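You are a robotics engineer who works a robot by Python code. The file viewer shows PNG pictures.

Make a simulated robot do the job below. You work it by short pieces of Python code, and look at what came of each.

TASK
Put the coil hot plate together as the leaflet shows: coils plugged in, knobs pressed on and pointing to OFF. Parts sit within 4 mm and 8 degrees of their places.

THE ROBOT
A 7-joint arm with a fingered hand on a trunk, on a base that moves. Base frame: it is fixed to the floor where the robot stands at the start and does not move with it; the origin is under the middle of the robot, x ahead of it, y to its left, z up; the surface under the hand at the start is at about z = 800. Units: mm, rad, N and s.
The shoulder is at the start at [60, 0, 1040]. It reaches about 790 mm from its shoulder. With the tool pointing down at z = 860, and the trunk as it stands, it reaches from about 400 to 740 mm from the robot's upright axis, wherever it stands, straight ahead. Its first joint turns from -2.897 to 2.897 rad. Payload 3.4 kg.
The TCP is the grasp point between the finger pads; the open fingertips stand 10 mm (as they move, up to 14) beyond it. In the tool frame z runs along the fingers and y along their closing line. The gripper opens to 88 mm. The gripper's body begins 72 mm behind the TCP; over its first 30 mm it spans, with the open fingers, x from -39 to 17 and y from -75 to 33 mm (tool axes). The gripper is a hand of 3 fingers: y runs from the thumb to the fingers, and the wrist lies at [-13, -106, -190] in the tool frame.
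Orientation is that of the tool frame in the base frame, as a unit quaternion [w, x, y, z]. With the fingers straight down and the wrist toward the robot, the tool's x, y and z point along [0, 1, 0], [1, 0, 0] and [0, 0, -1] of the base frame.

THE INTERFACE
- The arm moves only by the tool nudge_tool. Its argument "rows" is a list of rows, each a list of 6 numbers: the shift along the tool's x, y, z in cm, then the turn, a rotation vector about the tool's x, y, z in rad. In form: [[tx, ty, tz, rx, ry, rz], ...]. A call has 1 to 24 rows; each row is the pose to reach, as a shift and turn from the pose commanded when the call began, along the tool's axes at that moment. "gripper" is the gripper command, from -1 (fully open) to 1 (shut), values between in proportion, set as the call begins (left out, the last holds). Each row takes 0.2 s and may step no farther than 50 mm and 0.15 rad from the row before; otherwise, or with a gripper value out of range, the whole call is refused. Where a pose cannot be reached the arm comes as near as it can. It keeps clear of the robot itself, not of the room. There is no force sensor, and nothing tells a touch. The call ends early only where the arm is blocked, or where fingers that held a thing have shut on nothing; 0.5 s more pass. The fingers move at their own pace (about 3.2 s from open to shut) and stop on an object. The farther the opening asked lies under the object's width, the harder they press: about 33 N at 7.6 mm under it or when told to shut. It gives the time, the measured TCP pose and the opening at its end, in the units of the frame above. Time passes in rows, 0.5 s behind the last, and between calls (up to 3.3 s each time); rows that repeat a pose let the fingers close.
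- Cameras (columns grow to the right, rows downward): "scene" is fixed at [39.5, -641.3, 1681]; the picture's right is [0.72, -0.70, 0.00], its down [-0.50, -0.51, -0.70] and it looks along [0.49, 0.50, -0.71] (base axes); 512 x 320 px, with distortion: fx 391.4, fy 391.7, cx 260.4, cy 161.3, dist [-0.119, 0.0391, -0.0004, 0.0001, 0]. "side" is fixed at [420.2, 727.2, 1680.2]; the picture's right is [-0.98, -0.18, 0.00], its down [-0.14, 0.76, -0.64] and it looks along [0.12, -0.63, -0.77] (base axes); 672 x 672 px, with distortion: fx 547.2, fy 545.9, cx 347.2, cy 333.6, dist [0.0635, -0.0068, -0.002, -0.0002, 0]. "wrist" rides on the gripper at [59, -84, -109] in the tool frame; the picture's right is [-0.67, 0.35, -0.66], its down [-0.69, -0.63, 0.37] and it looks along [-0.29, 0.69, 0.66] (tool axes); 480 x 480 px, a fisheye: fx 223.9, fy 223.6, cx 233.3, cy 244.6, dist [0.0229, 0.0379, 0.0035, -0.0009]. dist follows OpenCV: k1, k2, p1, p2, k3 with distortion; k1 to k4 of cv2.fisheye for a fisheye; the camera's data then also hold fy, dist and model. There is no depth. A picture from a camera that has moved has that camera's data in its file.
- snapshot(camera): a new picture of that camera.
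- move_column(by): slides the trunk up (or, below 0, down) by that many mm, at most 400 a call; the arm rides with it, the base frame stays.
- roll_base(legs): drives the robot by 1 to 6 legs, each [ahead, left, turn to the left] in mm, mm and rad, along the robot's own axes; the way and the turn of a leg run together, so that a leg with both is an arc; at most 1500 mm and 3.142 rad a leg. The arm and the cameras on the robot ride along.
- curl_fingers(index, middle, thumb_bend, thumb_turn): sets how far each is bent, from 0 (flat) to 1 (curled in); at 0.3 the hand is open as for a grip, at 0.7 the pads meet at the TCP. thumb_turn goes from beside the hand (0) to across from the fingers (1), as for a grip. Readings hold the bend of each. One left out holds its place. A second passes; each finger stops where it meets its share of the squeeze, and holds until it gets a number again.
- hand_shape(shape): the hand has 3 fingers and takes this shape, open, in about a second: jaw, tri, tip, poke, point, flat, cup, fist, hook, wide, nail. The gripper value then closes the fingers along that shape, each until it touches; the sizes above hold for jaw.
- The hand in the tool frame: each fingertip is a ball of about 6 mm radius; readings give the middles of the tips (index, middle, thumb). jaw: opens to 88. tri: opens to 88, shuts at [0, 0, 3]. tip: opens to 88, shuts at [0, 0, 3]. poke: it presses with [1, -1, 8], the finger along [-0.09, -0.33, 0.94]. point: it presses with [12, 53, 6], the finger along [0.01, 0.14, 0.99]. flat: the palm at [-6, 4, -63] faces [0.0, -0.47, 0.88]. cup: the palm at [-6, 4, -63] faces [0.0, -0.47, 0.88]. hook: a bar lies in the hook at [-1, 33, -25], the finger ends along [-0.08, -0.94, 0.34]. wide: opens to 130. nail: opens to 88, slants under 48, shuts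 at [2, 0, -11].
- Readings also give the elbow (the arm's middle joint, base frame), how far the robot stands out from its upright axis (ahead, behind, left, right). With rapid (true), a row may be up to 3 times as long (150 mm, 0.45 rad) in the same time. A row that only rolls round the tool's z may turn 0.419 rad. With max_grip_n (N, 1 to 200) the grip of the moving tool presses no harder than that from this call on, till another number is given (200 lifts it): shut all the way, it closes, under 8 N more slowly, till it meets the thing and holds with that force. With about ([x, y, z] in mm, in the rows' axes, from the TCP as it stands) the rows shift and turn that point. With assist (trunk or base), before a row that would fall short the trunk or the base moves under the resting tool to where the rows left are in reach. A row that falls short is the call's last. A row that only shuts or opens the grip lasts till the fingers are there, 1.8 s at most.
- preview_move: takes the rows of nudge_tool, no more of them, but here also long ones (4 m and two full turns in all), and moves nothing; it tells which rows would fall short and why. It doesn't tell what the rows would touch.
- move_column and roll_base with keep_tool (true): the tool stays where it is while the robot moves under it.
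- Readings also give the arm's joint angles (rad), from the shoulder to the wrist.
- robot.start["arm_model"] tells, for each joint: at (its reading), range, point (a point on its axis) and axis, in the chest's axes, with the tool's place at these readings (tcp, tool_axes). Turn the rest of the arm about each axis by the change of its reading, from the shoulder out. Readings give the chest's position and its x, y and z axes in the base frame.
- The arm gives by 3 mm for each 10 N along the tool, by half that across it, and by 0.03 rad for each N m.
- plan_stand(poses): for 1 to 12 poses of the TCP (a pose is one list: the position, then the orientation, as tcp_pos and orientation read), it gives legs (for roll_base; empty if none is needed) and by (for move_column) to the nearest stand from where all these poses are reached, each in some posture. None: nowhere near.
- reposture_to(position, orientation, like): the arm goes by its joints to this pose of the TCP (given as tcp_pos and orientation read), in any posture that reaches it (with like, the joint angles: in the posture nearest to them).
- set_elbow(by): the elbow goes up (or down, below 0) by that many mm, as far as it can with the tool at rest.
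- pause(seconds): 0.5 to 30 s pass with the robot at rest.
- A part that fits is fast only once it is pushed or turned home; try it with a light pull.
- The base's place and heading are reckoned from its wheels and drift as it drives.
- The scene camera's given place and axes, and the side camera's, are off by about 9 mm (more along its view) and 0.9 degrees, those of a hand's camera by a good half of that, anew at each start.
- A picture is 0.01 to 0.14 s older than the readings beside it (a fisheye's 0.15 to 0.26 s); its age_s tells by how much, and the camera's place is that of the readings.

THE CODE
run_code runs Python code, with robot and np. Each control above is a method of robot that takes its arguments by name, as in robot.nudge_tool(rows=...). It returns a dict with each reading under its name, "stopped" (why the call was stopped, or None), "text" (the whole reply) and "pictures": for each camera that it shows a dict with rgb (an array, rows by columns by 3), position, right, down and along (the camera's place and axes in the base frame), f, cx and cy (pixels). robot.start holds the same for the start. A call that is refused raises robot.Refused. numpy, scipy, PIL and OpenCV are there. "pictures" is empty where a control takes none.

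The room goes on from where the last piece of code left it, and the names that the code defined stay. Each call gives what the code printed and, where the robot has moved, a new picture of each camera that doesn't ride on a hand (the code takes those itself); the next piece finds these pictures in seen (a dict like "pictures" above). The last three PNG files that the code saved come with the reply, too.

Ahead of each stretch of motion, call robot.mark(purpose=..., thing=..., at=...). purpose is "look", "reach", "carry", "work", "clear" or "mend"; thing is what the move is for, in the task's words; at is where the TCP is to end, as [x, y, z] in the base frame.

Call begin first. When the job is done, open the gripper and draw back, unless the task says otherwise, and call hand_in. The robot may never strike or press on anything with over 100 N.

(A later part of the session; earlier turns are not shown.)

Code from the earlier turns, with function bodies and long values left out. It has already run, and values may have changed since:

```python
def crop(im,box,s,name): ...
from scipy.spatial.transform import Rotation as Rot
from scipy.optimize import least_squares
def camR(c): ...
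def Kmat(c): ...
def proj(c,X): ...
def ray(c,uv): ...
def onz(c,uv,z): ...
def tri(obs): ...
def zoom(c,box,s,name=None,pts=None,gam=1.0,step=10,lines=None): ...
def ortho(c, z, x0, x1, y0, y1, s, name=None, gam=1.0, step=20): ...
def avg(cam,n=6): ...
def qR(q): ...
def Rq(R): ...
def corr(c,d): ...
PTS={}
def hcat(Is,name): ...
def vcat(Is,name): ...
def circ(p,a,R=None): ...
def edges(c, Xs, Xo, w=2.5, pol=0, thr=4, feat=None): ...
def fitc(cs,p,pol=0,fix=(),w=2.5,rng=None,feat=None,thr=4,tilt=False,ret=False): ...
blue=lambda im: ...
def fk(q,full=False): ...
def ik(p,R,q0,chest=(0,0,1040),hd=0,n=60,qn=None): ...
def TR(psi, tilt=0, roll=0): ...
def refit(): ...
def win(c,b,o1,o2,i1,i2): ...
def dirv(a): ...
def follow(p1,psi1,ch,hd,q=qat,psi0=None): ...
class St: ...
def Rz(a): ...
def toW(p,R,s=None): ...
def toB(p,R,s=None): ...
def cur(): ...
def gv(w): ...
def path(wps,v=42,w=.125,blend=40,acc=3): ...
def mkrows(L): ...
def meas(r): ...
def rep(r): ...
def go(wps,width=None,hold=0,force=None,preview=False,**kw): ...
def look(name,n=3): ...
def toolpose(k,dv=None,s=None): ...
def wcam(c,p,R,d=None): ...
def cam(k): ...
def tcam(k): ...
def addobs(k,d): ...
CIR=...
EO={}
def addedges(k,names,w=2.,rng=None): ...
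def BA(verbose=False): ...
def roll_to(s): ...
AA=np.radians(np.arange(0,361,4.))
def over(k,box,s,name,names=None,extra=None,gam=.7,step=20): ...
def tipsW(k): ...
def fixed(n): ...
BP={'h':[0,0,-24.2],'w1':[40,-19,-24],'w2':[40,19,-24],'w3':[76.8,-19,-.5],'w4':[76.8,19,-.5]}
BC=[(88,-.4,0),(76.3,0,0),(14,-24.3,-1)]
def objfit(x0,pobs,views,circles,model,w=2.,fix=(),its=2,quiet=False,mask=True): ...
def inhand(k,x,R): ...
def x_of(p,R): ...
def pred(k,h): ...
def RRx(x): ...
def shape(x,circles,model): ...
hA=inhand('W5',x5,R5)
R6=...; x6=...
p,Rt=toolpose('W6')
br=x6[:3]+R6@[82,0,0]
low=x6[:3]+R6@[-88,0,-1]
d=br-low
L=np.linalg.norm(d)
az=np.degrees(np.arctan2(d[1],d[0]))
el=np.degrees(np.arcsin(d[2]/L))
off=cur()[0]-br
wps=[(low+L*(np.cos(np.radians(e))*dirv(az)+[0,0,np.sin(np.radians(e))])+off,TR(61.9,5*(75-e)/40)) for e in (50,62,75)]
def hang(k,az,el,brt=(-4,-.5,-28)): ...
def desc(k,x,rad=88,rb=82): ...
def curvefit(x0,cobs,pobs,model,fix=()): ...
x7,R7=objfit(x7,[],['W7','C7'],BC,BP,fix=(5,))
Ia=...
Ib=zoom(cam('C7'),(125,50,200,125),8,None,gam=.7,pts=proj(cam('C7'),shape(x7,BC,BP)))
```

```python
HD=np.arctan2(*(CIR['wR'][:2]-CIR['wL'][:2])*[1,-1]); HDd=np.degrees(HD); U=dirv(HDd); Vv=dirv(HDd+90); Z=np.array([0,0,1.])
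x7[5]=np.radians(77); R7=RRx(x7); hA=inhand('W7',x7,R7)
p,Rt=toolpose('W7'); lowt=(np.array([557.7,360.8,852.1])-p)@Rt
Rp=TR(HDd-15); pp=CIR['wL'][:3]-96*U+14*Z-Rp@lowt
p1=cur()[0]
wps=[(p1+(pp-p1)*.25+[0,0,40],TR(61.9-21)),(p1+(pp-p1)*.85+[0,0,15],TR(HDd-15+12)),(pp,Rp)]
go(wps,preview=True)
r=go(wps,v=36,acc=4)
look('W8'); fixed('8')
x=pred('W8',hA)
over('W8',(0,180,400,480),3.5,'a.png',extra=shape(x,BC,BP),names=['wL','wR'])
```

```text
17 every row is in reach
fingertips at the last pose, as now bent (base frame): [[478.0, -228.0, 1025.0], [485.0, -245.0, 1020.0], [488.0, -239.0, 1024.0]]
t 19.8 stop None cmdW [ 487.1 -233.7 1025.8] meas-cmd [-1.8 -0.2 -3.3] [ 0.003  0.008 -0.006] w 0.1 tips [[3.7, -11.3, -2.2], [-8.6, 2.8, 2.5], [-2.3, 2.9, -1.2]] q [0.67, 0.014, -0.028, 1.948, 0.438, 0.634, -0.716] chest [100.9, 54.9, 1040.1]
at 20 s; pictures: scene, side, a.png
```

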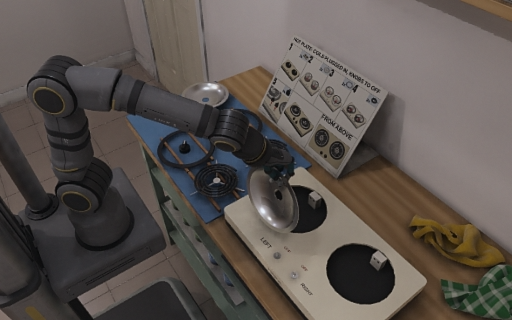

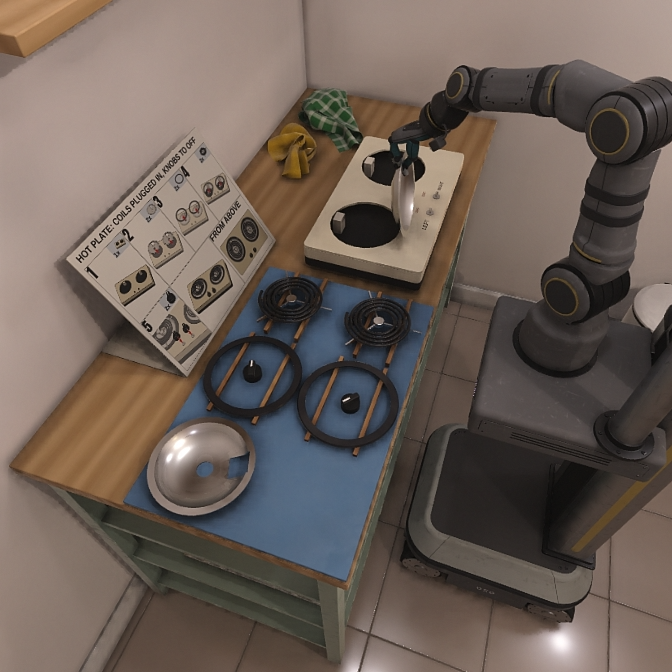

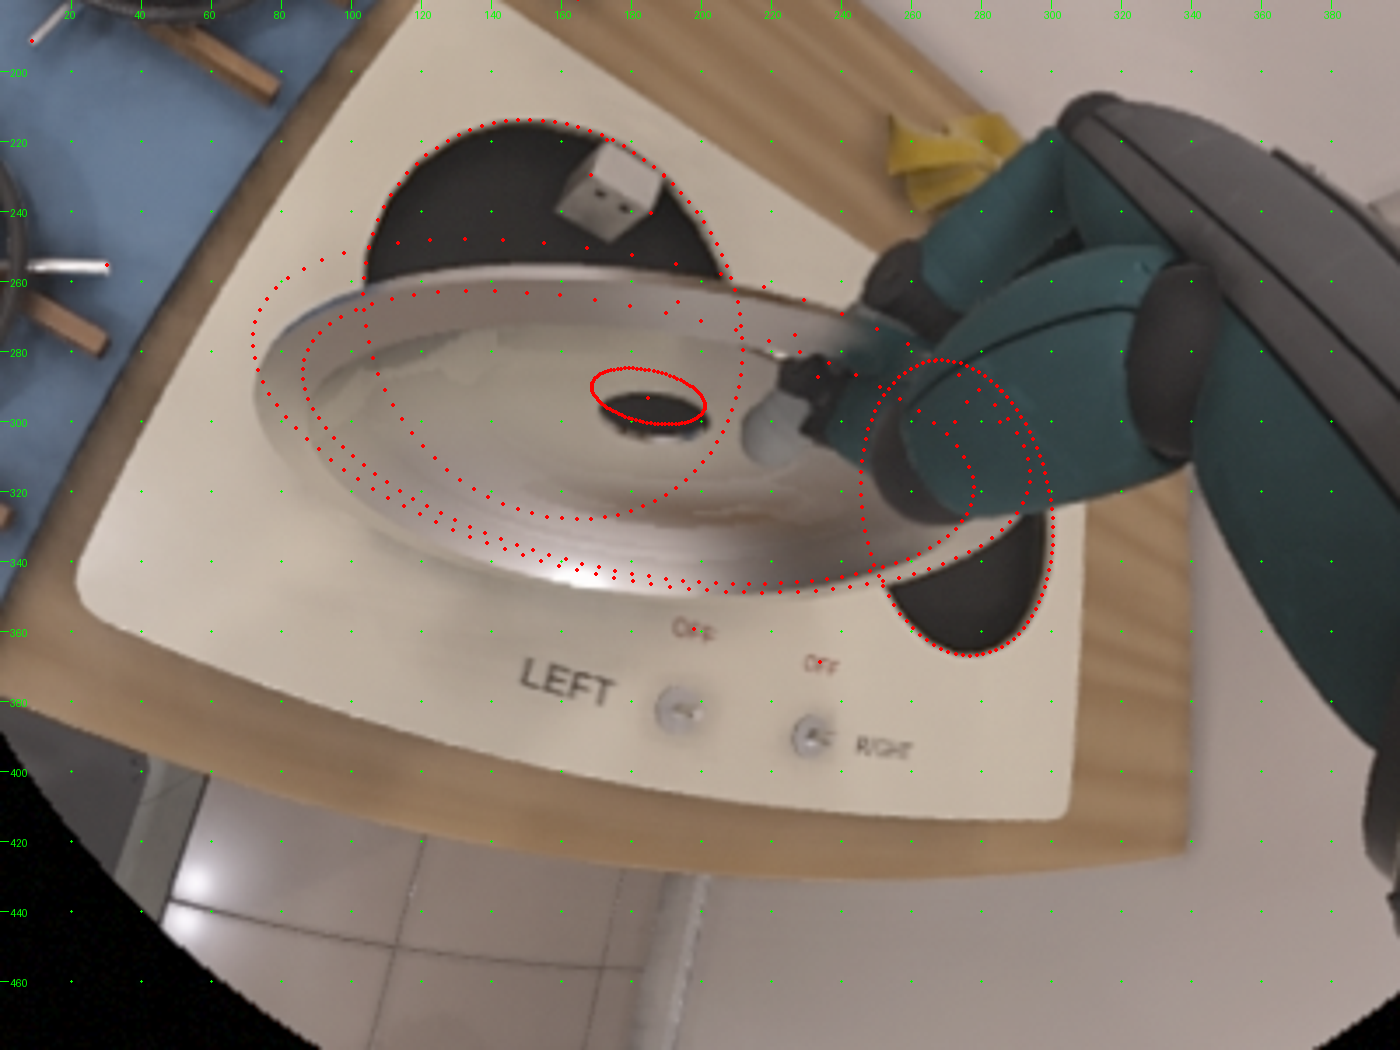

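```python
x8=curvefit(pred('W8',hA),[('W8',(88,0),[(71.5,293),(100,330),(170,348),(210,351),(260,345.5),(100,266),(180,260)]),('W8',(76.3,0),[(87,297),(150,272)])],[('W8','h',(186.5,298.5))],BP,fix=(5,))
x8,R8=objfit(x8,[],['W8','C8'],BC,BP,fix=(5,)); desc('W8',x8)
Ia=zoom(cam('W8'),(40,200,340,400),3,None,gam=.7,step=20,pts=proj(cam('W8'),shape(x8,BC,BP)))
Ib=zoom(cam('C8'),(235,155,320,240),7,None,gam=.7,pts=proj(cam('C8'),shape(x8,BC,BP)))
hcat([Ia,Ib],'a.png')
hcat([zoom(cam('W8'),(150,210,200,255),14,None,gam=.8,step=5),zoom(cam('W8'),(180,350,245,400),13,None,gam=1.3,step=5)],'b.png')
zoom(cam('S8'),(375,105,455,235),10,'c.png',gam=.7,pts=proj(cam('S8'),np.vstack([shape(x8,BC,BP),tipsW('W8')])))
```

```text
curvefit [ 471.3 -232.6  975.3] [ -2.7 -80.1  -8.1] [ 0.2  0.1  0.4 -2.1  1.6  0.5 -1.9  0.3  0.2 -0.1 -0.8]
pos [ 471.4 -232.8  974.2] tilt/yaw deg [ -3.48 -79.97  -8.1 ] med 0.38 286 pts []
strip in tool [ -7.8   1.2 -28.7] strip [ 485.2 -241.4 1054.5] low [ 457.3 -229.7  887.4] opp [ 456.7 -223.5  887.9] tilt 80.0 uphill az -2.5 yaw -8.1
at 20 s; pictures: a.png, b.png, c.png
```

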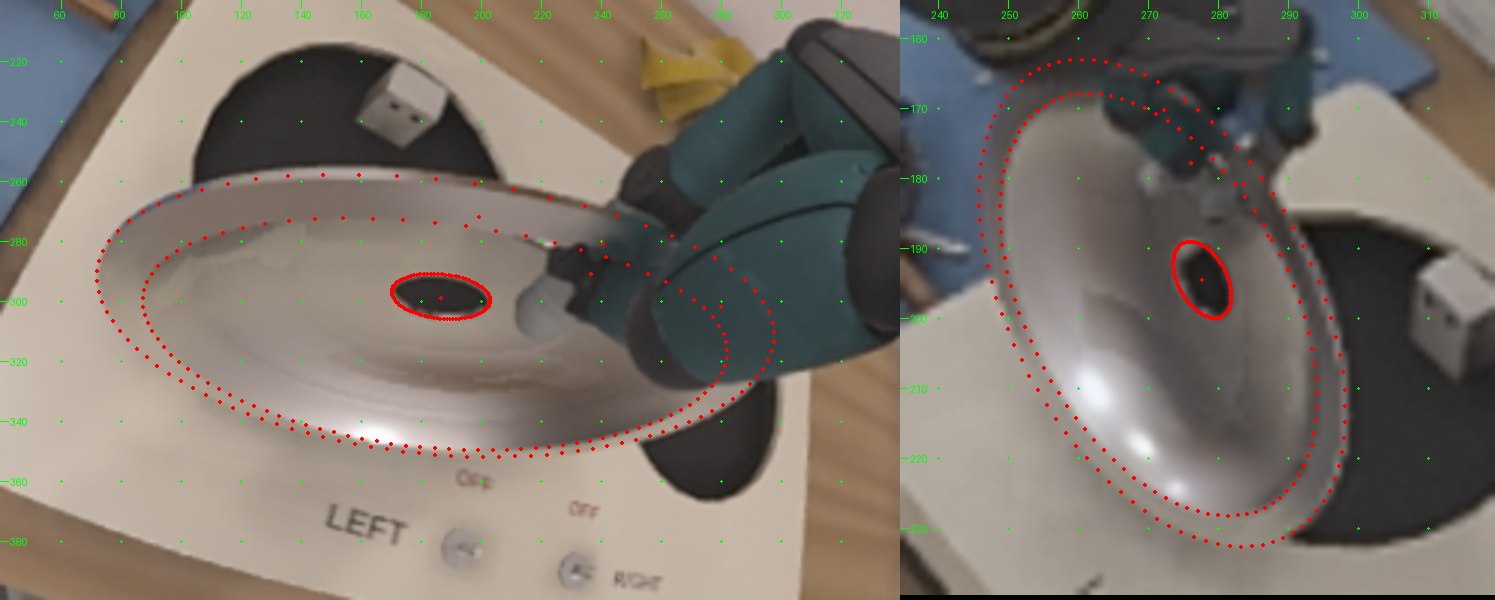

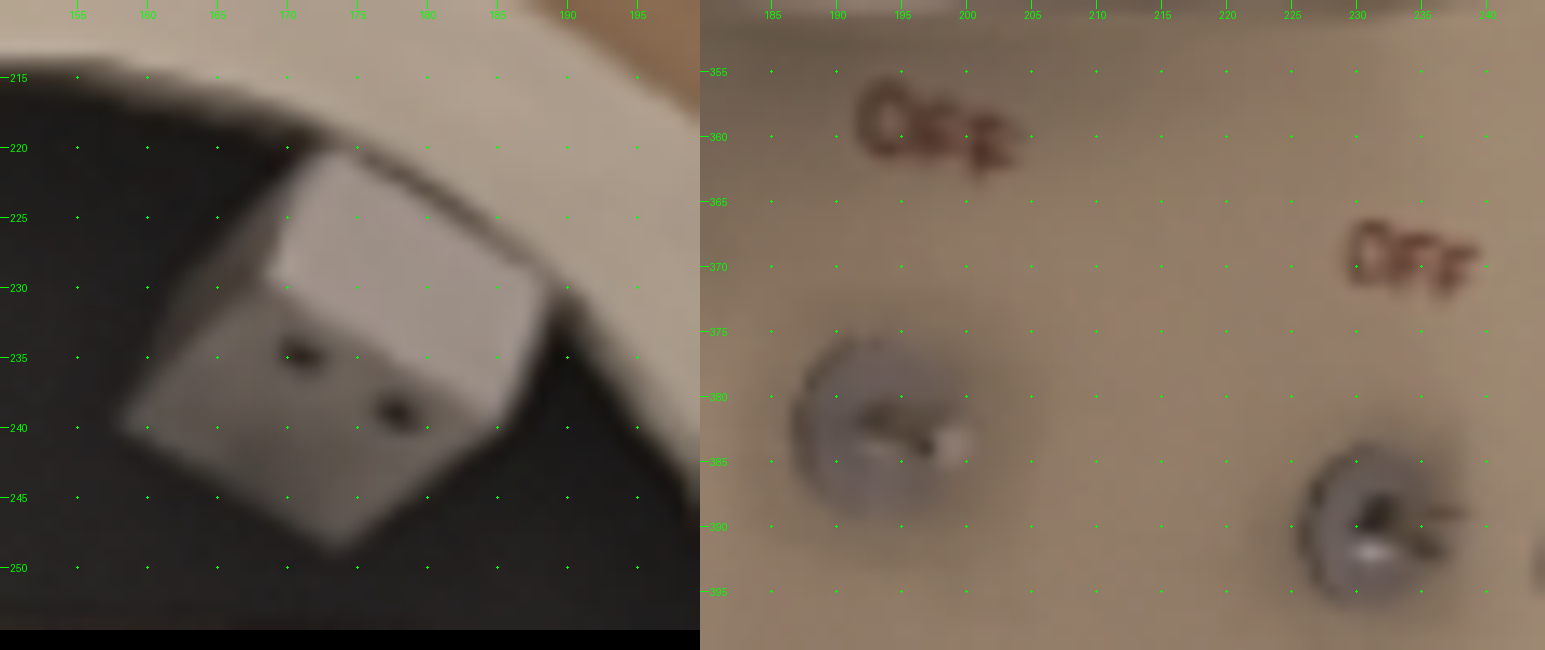

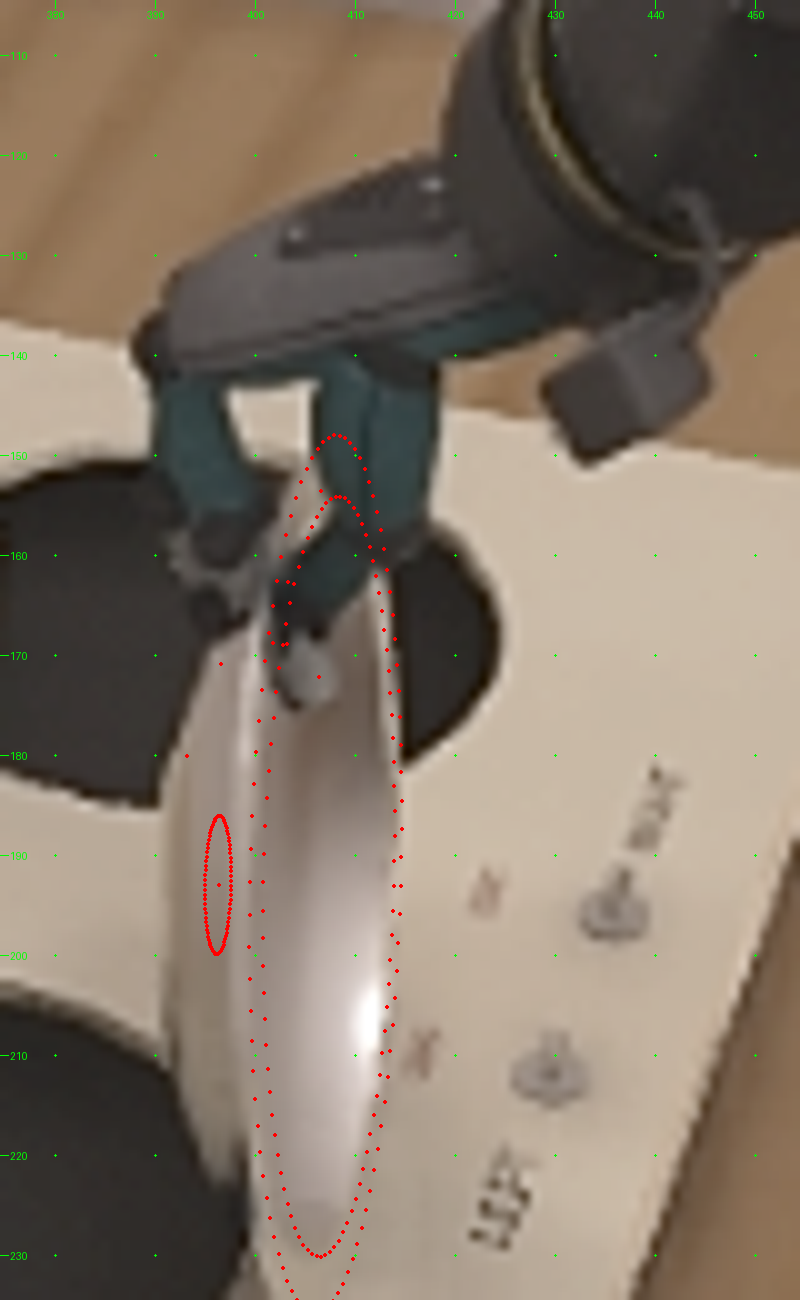

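```python
addobs('W8',{'offL':(197.7,359.6),'offR':(234.2,369.3),'sL1':(168.3,229.3),'sL2':(185.5,240.2),'sL3':(188.8,230.2),'sL4':(172.5,219.5),'hL1':(171,234.9),'hL2':(177.9,239.2),'spA2':(30.5,255.5)})
addobs('C',{'hL1':(310.1,197.6),'hL2':(312.9,200.1),'hR1':(374,258.4),'hR2':(377.6,261.7)})
Rq1=TR(HDd-19); stt=np.array([-1,1,-29.])
low=CIR['wL'][:3]-96*U
def arcpose(low,e,R,stt): return (low+170*(np.cos(np.radians(e))*U+np.sin(np.radians(e))*Z)-R@stt+Z*1.3,R)
wps=[arcpose(low,80,Rq1,stt)]+[arcpose(low,e,Rq1,stt) for e in range(75,34,-5)]
go(wps,preview=True)
r=go(wps,v=20,blend=2,acc=3)
look('W9'); fixed('9')
x=hang('W9',HDd,35,stt)
over('W9',(0,180,400,480),3.5,'a.png',extra=shape(x,BC,BP),names=['wL','wR'])
```

```text
6 every row is in reach
fingertips at the last pose, as now bent (base frame): [[594.0, -242.0, 940.0], [601.0, -259.0, 935.0], [604.0, -253.0, 939.0]]
t 22.3 stop None cmdW [ 603.5 -247.9  941.1] meas-cmd [-1.7  1.2 -2.9] [ 0.005  0.007 -0.002] w 0.1 tips [[3.5, -9.9, -1.6], [-8.6, 2.8, 2.5], [-2.3, 2.9, -1.2]] q [0.555, 0.457, 0.068, 1.651, 0.187, 0.41, -0.319] chest [101.2, 54.7, 1039.9]
at 22 s; pictures: scene, side, a.png
```

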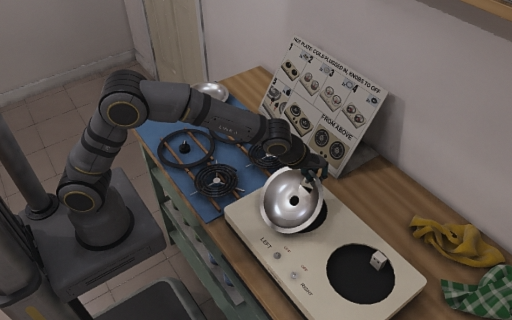

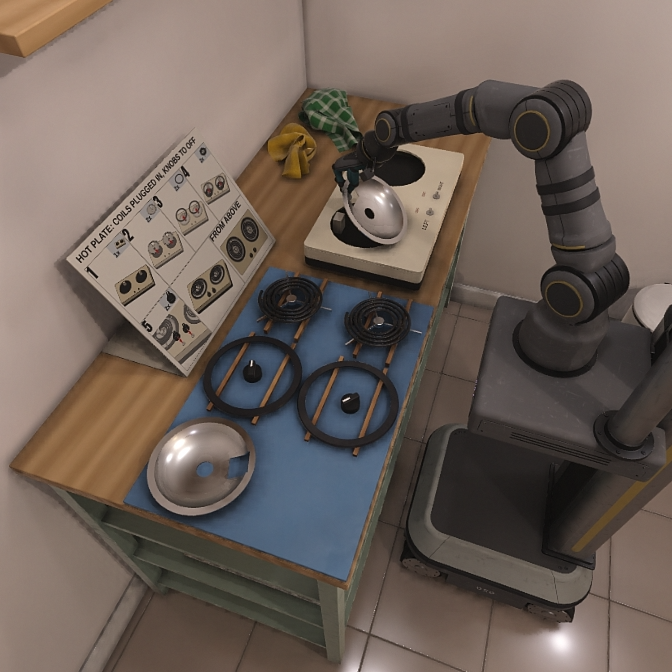

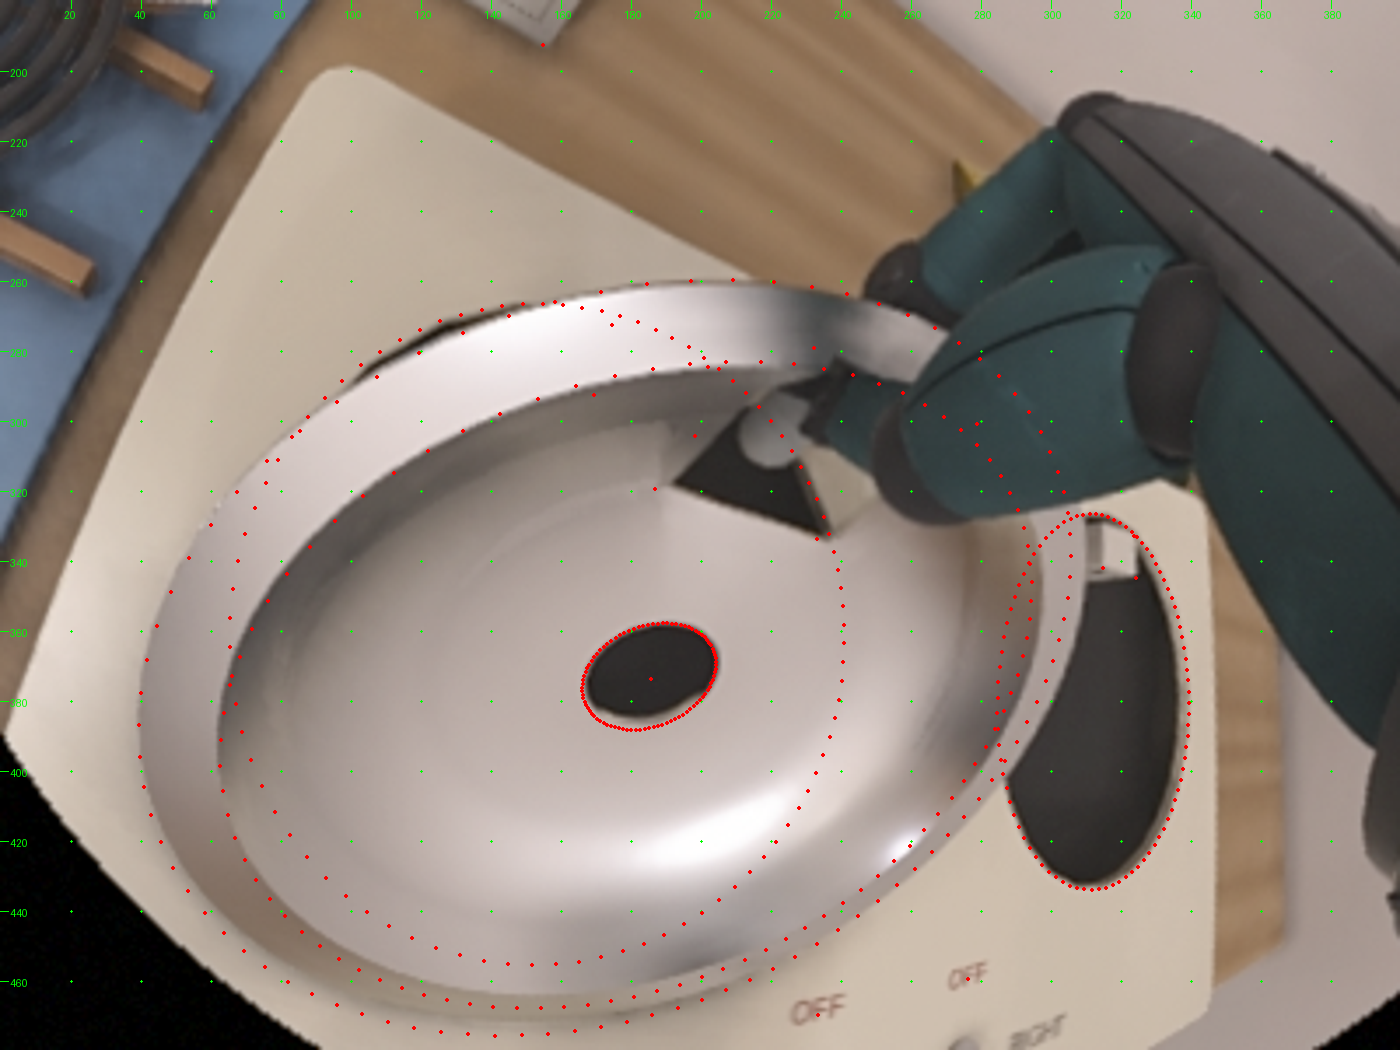

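```python
addobs('W9',{'offL':(233.2,468),'offR':(276,458.3)})
addedges('W8',['wR']); addedges('W9',['wR'],rng=(130,200)); EO.pop(('W8','wR'),None)
BA()
HD=np.arctan2(*(CIR['wR'][:2]-CIR['wL'][:2])*[1,-1]); HDd=np.degrees(HD); U=dirv(HDd); Vv=dirv(HDd+90)
def loc(X,w='wL'): return ((np.array(X)-CIR[w][:3])@Rz(HD)).round(1)
x9,R9=objfit(x,[('W9','h',(185.7,372)),('W9','w1',(237.3,334)),('W9','w2',(191,317.7)),('W9','w4',(238.5,281.5))],['W9','C9','S9'],BC,BP); desc('W9',x9)
print(HDd,loc(x9[:3]+np.array(list(BP.values())+[[-88,0,0]])@R9.T)); print(loc(tipsW('W9')))
print({n:loc(PTS[n]).tolist() for n in ['sL1','sL2','sL3','sL4','hL1','hL2']})
```

```text
side [-3.1405  2.3429 -1.8303 -0.0066  0.0008 -0.0019]
scene [ 0.8571 -3.0404  5.6073  0.0097  0.001  -0.004 ]
wrist [ 1.6549 -4.557   5.4167  0.0016 -0.0046  0.0026]
W0 [ 0.4179  0.0571  0.1653 -0.      0.0004  0.0016] res [0.2, 0.1, 0.1, 0.2, 0.5, 0.1, 0.6, 0.3, 0.0, 0.3, 0.3, 0.2, 0.1, 0.6, 0.1, 0.3, 0.3, 0.1, 0.3, 0.1, 0.2, 0.2, 0.4, 0.5, 0.7]
W1 [-0.046  -0.4212 -1.9172  0.0006  0.002  -0.0015] res [0.3, 0.1, 0.2, 0.1, 0.3, 0.5]
W2 [-0.0803 -0.5966 -0.3207  0.0019  0.0024 -0.0004] res [0.1, 0.2, 0.1, 0.1, 0.1, 0.4, 0.3, 0.1, 0.1, 0.2, 0.3]
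W3 [ 0.5322  0.7741 -1.2817  0.0005  0.0008 -0.0005] res [0.2, 0.1, 0.1, 0.2]
W8 [ 0.0145 -0.1543 -1.1868  0.0016  0.0019 -0.0018] res [0.1, 0.1, 0.1, 0.2, 0.1, 0.2, 0.2, 0.0, 0.0]
W9 [-1.2876  0.3913 -0.6843  0.0013  0.0037 -0.0008] res [0.2, 0.0]
{0: [0.0, 0.0, 0.0], 1: [100.5986, 56.0808, -0.1438]}
{'bA': [553.2, 395.5, 834.2, 88.1], 'bB': [734.2, 369.9, 834.1, 88.0], 'bAi': [553.3, 395.7, 834.4, 76.3], 'bBi': [733.9, 370.0, 834.5, 76.4], 'wL': [561.2, -243.2, 870.3, 80.0], 'wR': [527.6, -474.9, 870.3, 80.0], 'rA': [519.3, 198.2, 817.2, 94.2], 'rB': [709.0, 171.0, 817.2, 94.2]}
pos [ 537.  -238.6  923.5] tilt/yaw deg [ -6.61 -36.97 -10.58] med 0.54 584 pts [ 0.9  0.4 -0.5  0.9 -0.1  0.7  1.1 -0.9]
strip in tool [ -3.7  -0.5 -33.1] strip [ 600.9 -250.6  973.5] low [ 469.1 -225.7  869.1] opp [ 468.5 -225.6  869.9] tilt 37.6 uphill az -10.1 yaw -10.6
-8.252119690304603 [[ -9.8   0.6  34. ]
 [ 21.  -19.7  58.4]
 [ 22.5  18.3  58.6]
 [ 35.8 -20.5  99.5]
 [ 37.3  17.5  99.7]
 [-94.3   4.1  -0.5]]
[[33.7  8.3 71.7]
 [41.8 -7.3 67.6]
 [43.9 -1.4 71.3]]
{'sL1': [53.9, 15.1, 4.9], 'sL2': [53.5, -15.3, 5.0], 'sL3': [72.8, -14.5, 5.4], 'sL4': [73.1, 15.4, 5.4], 'hL1': [53.7, 6.1, -3.0], 'hL2': [52.9, -5.8, -1.7]}
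at 22 s; pictures: none, as the robot has not moved
```

```python
stt=np.array([-3.,-.5,-33])
wps=[arcpose(CIR['wL'][:3]-d*U,e,Rq1,stt) for d,e in [(92,31),(90,25),(88.5,20),(88,16.6)]]
r=go(wps,v=14,blend=2,acc=2)
look('W10'); fixed('10')
x,R=objfit(hang('W10',HDd,16.6,stt),[],['W10','C10','S10'],BC,BP,w=5,its=4,fix=(5,)); desc('W10',x)
print(loc(x[:3]+np.array(list(BP.values())+[[-88,0,0]])@R.T)); print(loc(tipsW('W10')))
over('W10',(0,180,400,480),3.5,'a.png',extra=shape(x,BC,BP),names=['wR'])
```

```text
t 23.9 stop None cmdW [ 637.1 -251.5  887.2] meas-cmd [-1.9  1.  -3.8] [ 0.005  0.007 -0.001] w 0.1 tips [[4.2, -11.5, -1.8], [-8.7, 4.4, 3.4], [-2.3, 2.9, -1.2]] q [0.499, 0.654, 0.049, 1.532, 0.171, 0.325, -0.283] chest [101.3, 54.7, 1039.9]
pos [ 557.2 -241.2  896.8] tilt/yaw deg [ -3.84 -16.38  -8.25] med 0.8 556 pts []
strip in tool [ -1.6  -1.6 -33.2] strip [ 635.  -252.2  920.4] low [ 475.2 -223.5  870.3] opp [ 473.8 -229.5  871.4] tilt 16.8 uphill az -13.2 yaw -8.3
[[  2.8   0.8   3.3]
 [ 41.  -18.1  15.5]
 [ 41.1  19.9  14.5]
 [ 69.4 -17.3  48.6]
 [ 69.6  20.7  47.6]
 [-88.4   1.1   1. ]]
[[66.8 10.4 18.7]
 [77.7 -7.  13.5]
 [78.4 -0.4 18.1]]
at 24 s; pictures: scene, side, a.png
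```

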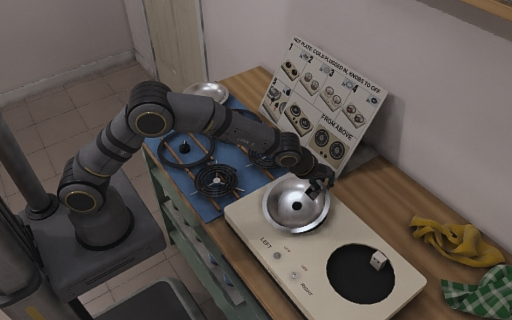

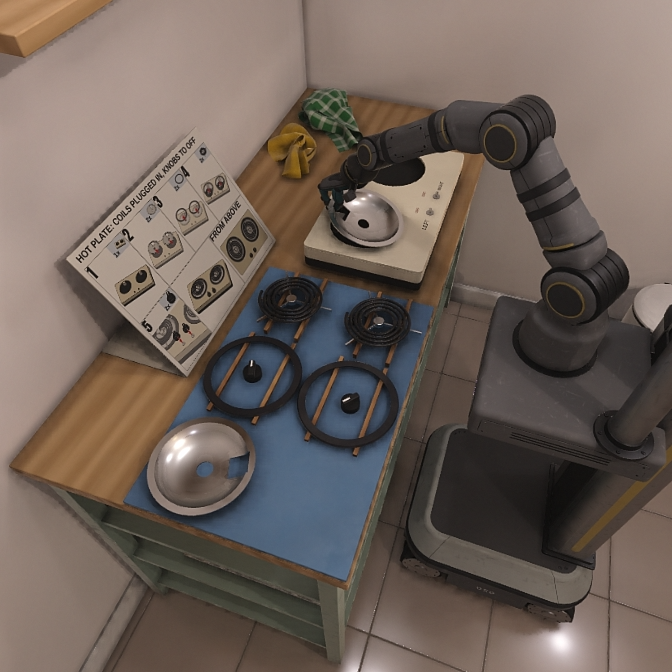

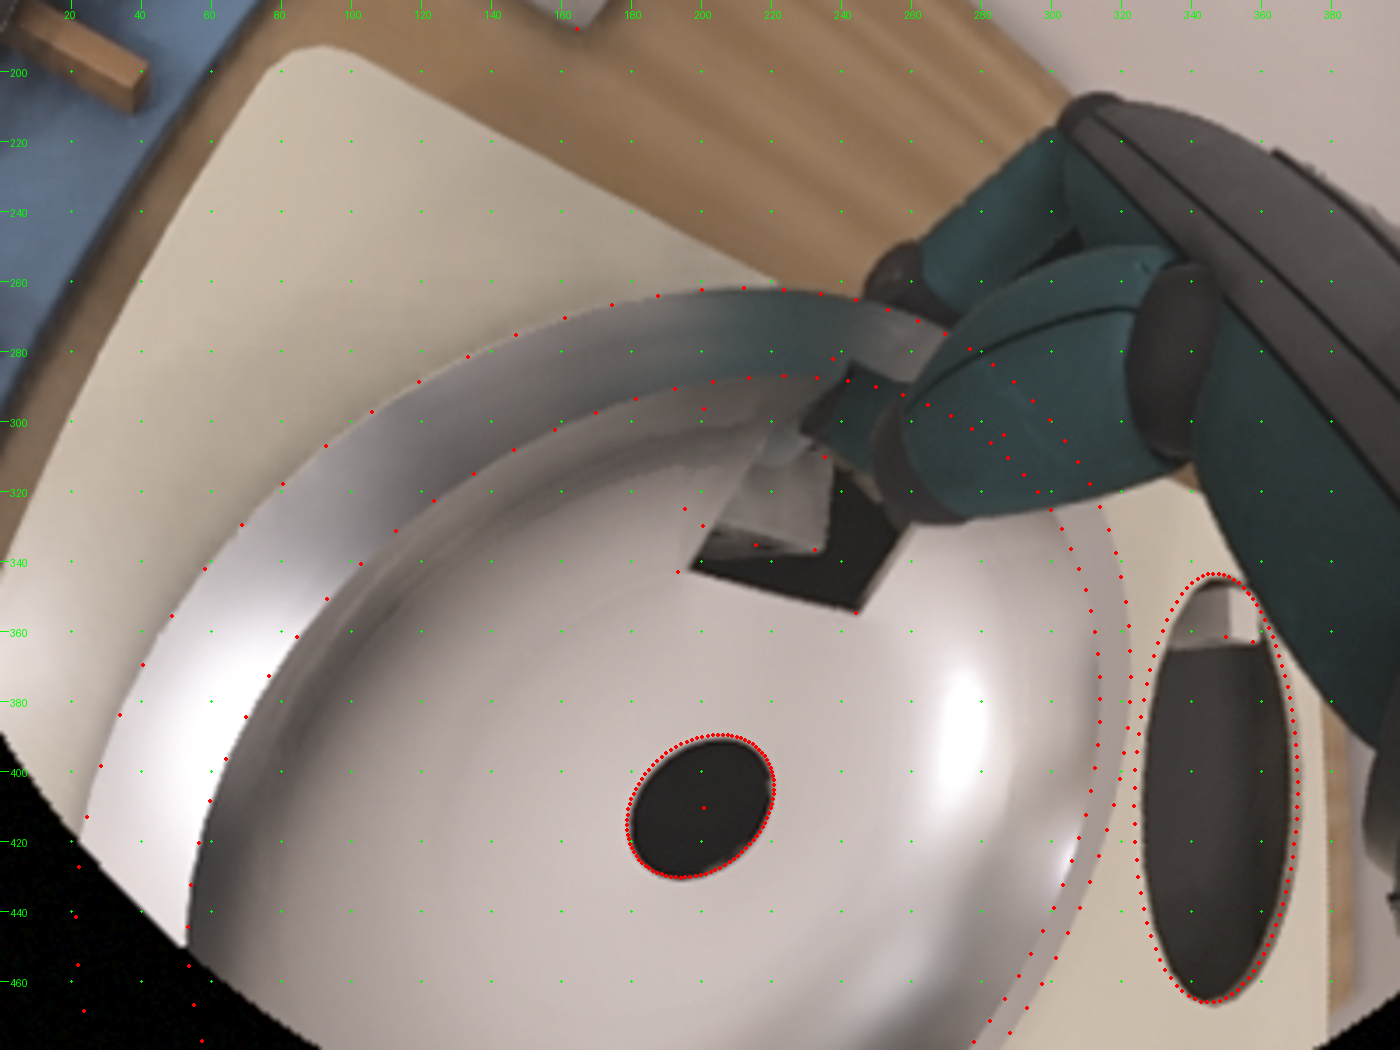

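```python
p,R_=cur()
r=go([(p+5*U-0.5*Z,TR(HDd-9))],width=36,v=.8,w=.03,acc=1)
look('W11'); fixed('11')
x,R=objfit(np.r_[CIR['wL'][:3]+2*Z,0,0,HD],[],['W11','C11','S11'],BC,BP,w=4,its=3,fix=(5,)); print(loc(x[:3]))
over('W11',(0,180,400,480),3.5,'a.png',extra=shape(x,BC,BP),names=['wR'])
```

```text
t 26.0 stop None cmdW [ 642.1 -252.3  886.7] meas-cmd [-2.1  0.4 -2.6] [ 0.006  0.003 -0.007] w 41.1 tips [[6.2, 23.9, 2.6], [-9.3, 24.1, 2.7], [1.1, -29.9, 2.4]] q [0.667, 0.702, 0.236, 1.473, 0.192, 0.382, -0.524] chest [100.9, 54.8, 1040.0]
pos [ 561.3 -243.5  872.6] tilt/yaw deg [-1.57 -0.81 -8.25] med 0.5 537 pts []
[ 0.1 -0.3  2.3]
at 26 s; pictures: scene, side, a.png
```

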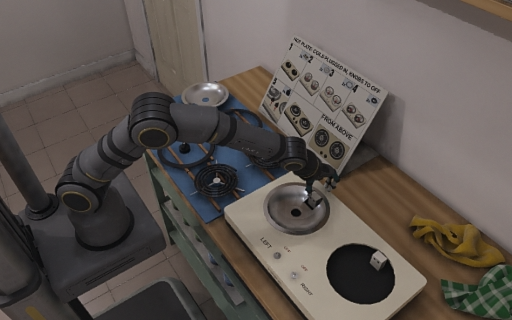

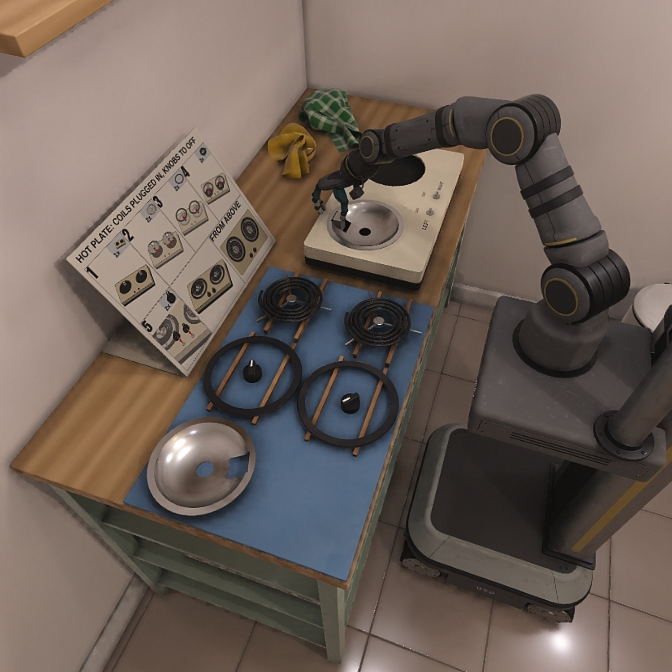

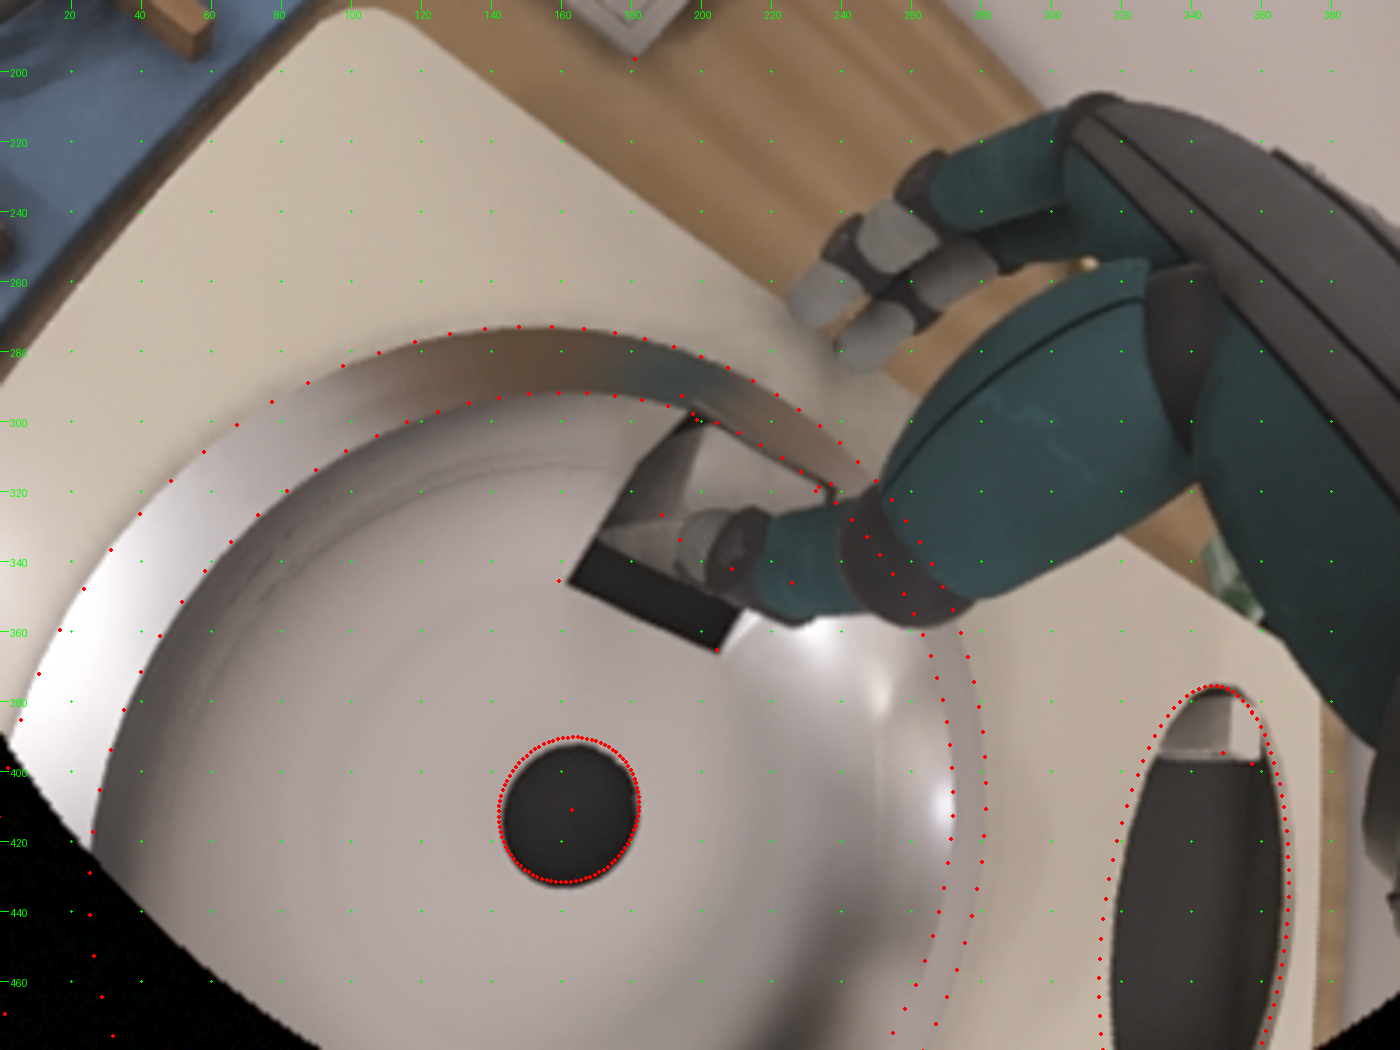

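```python
Rb=Rz(HD); s2=np.r_[(Rb@[90,520,0])[:2],HD]
gB=CIR['bB'][:3]+82.3*dirv(-168); gB[2]=822
RB=TR(-166)
pr,Rr=toW(*toB(gB+[0,0,110],RB,s2))
p,R_=cur()
wps=[(p+35*Z,R_),((p+pr)/2+35*Z,TR(-90)),(pr,Rr)]
go(wps,preview=True,w=.145,blend=15)
```

```text
21 every row is in reach
fingertips at the last pose, as now bent (base frame): [[567.0, -105.0, 927.0], [564.0, -91.0, 927.0], [619.0, -89.0, 927.0]]
at 26 s; pictures: scene, side
```

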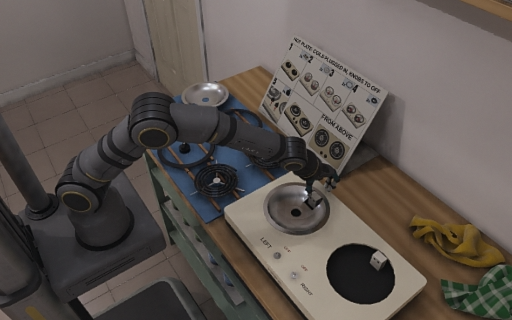

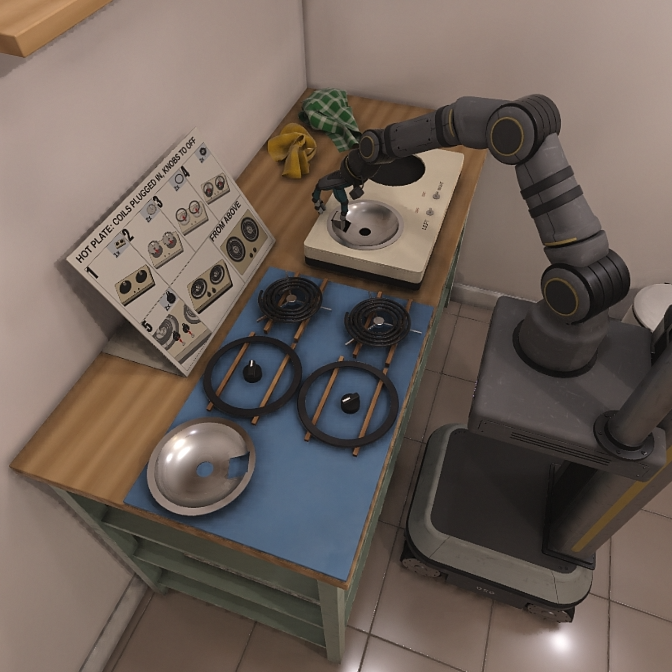

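```python
F=lambda p:[round(float(x),1) for x in p]
robot.mark(purpose='reach',thing='second drip bowl',at=F(gB))
r=go(wps,w=.145,blend=15,width=32)
look('W12'); fixed('12')
x,R=objfit(np.r_[CIR['wL'][:3]+2*Z,0,0,HD],[],['C12','S12'],BC,BP,w=2,its=3,fix=(5,)); print(loc(x[:3]))
over('W12',(0,0,480,480),3,'a.png',extra=shape(x,BC,BP),names=['wR'],gam=.6)
zoom(cam('C12'),(255,175,340,245),12,'b.png')
```

```text
t 31.7 stop None cmdW [590.7 -92.7 932. ] meas-cmd [-1.2  0.2 -2.2] [-0.002  0.001 -0.005] w 31.9 tips [[4.9, 21.7, 3.2], [-8.2, 21.9, 3.4], [-0.2, -22.3, 1.9]] q [-0.312, 1.082, -0.852, 0.888, 0.312, 1.908, 2.396] chest [101.5, 55.3, 1039.3]
pos [ 562.7 -241.2  870.1] tilt/yaw deg [ 1.09 -0.75 -8.25] med 0.32 348 pts []
[ 1.2  2.2 -0.2]
at 32 s; pictures: scene, side, a.png, b.png
```

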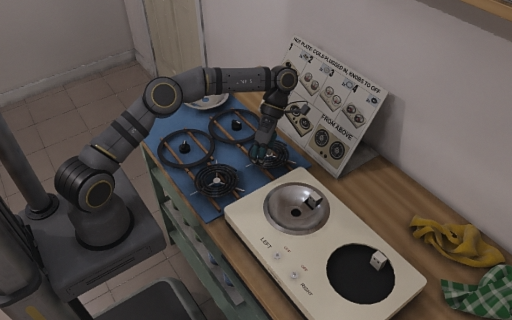

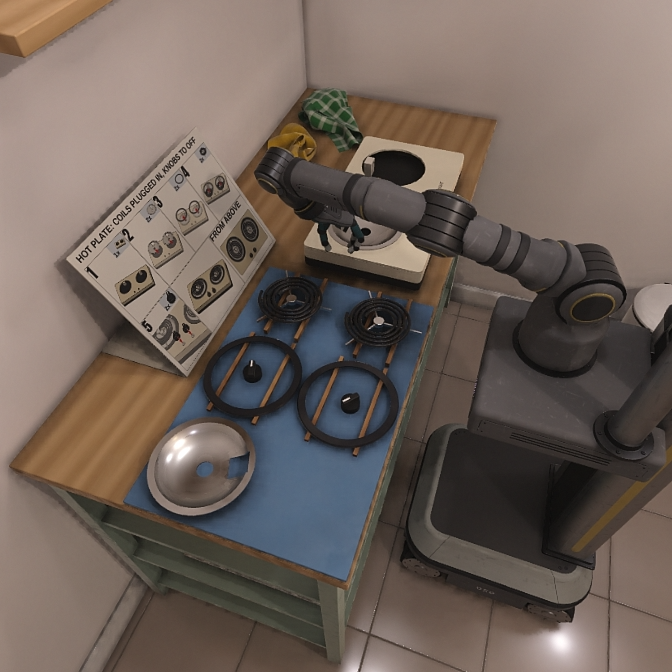

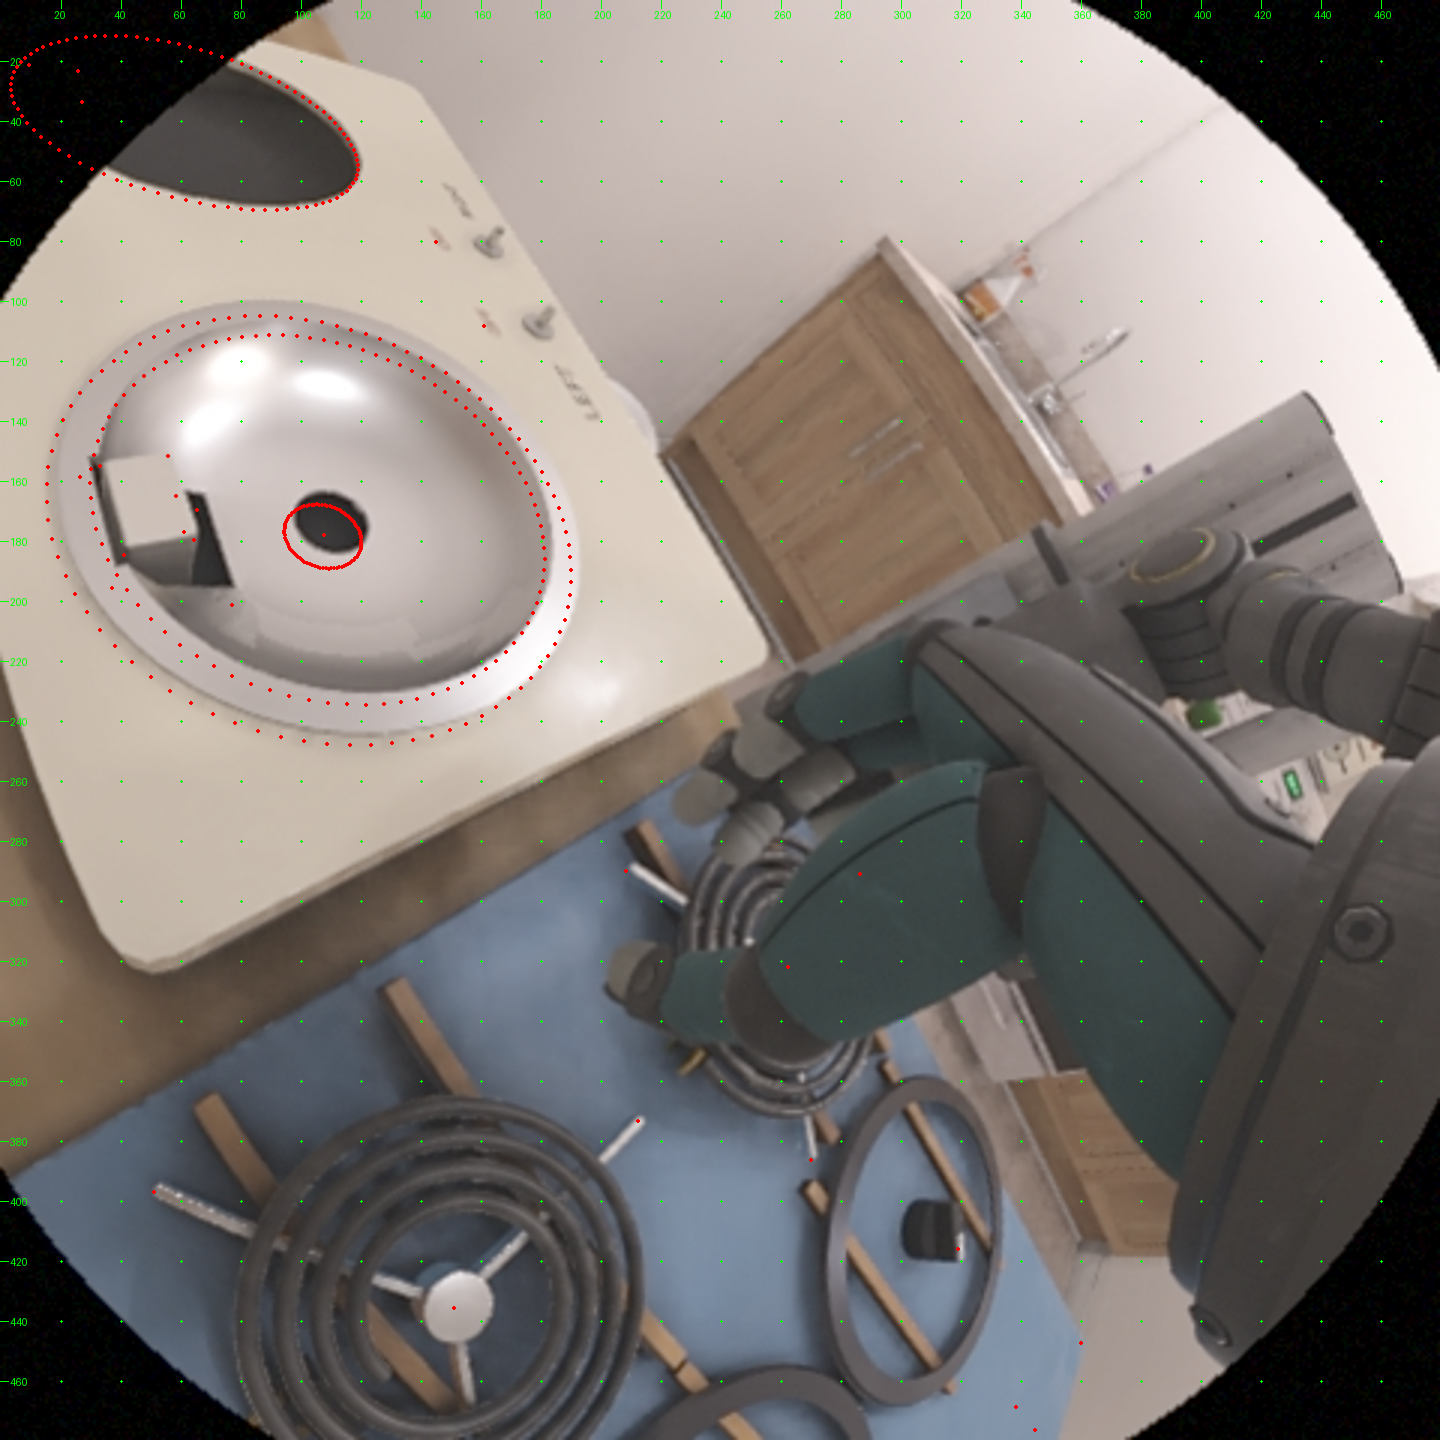

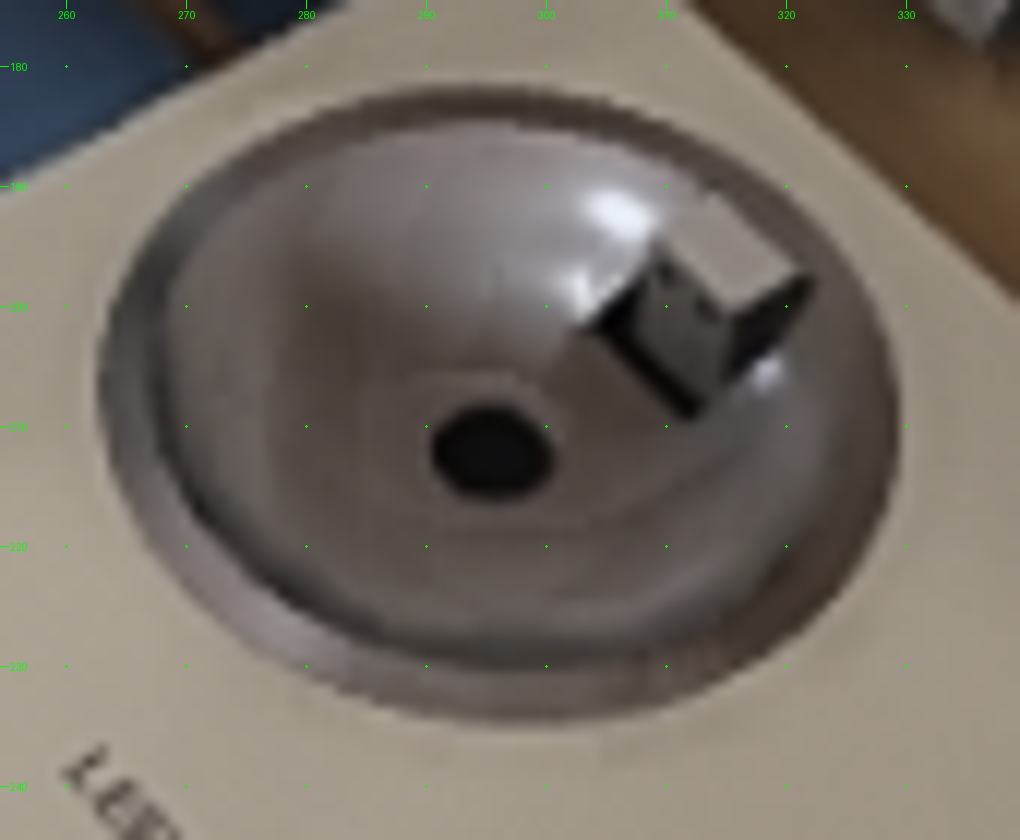

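```python
c=cam('W12')
hcat([zoom(c,(195,270,290,395),8,None,gam=.55,step=5),zoom(c,(140,65,195,120),14,None,gam=1,step=5)],'a.png')
zoom(c,(40,355,225,480),8,'b.png',gam=.55,step=5)
zoom(c,(20,140,90,205),14,'c.png',gam=.8,step=5)
```

```text
at 32 s; pictures: a.png, b.png, c.png
```

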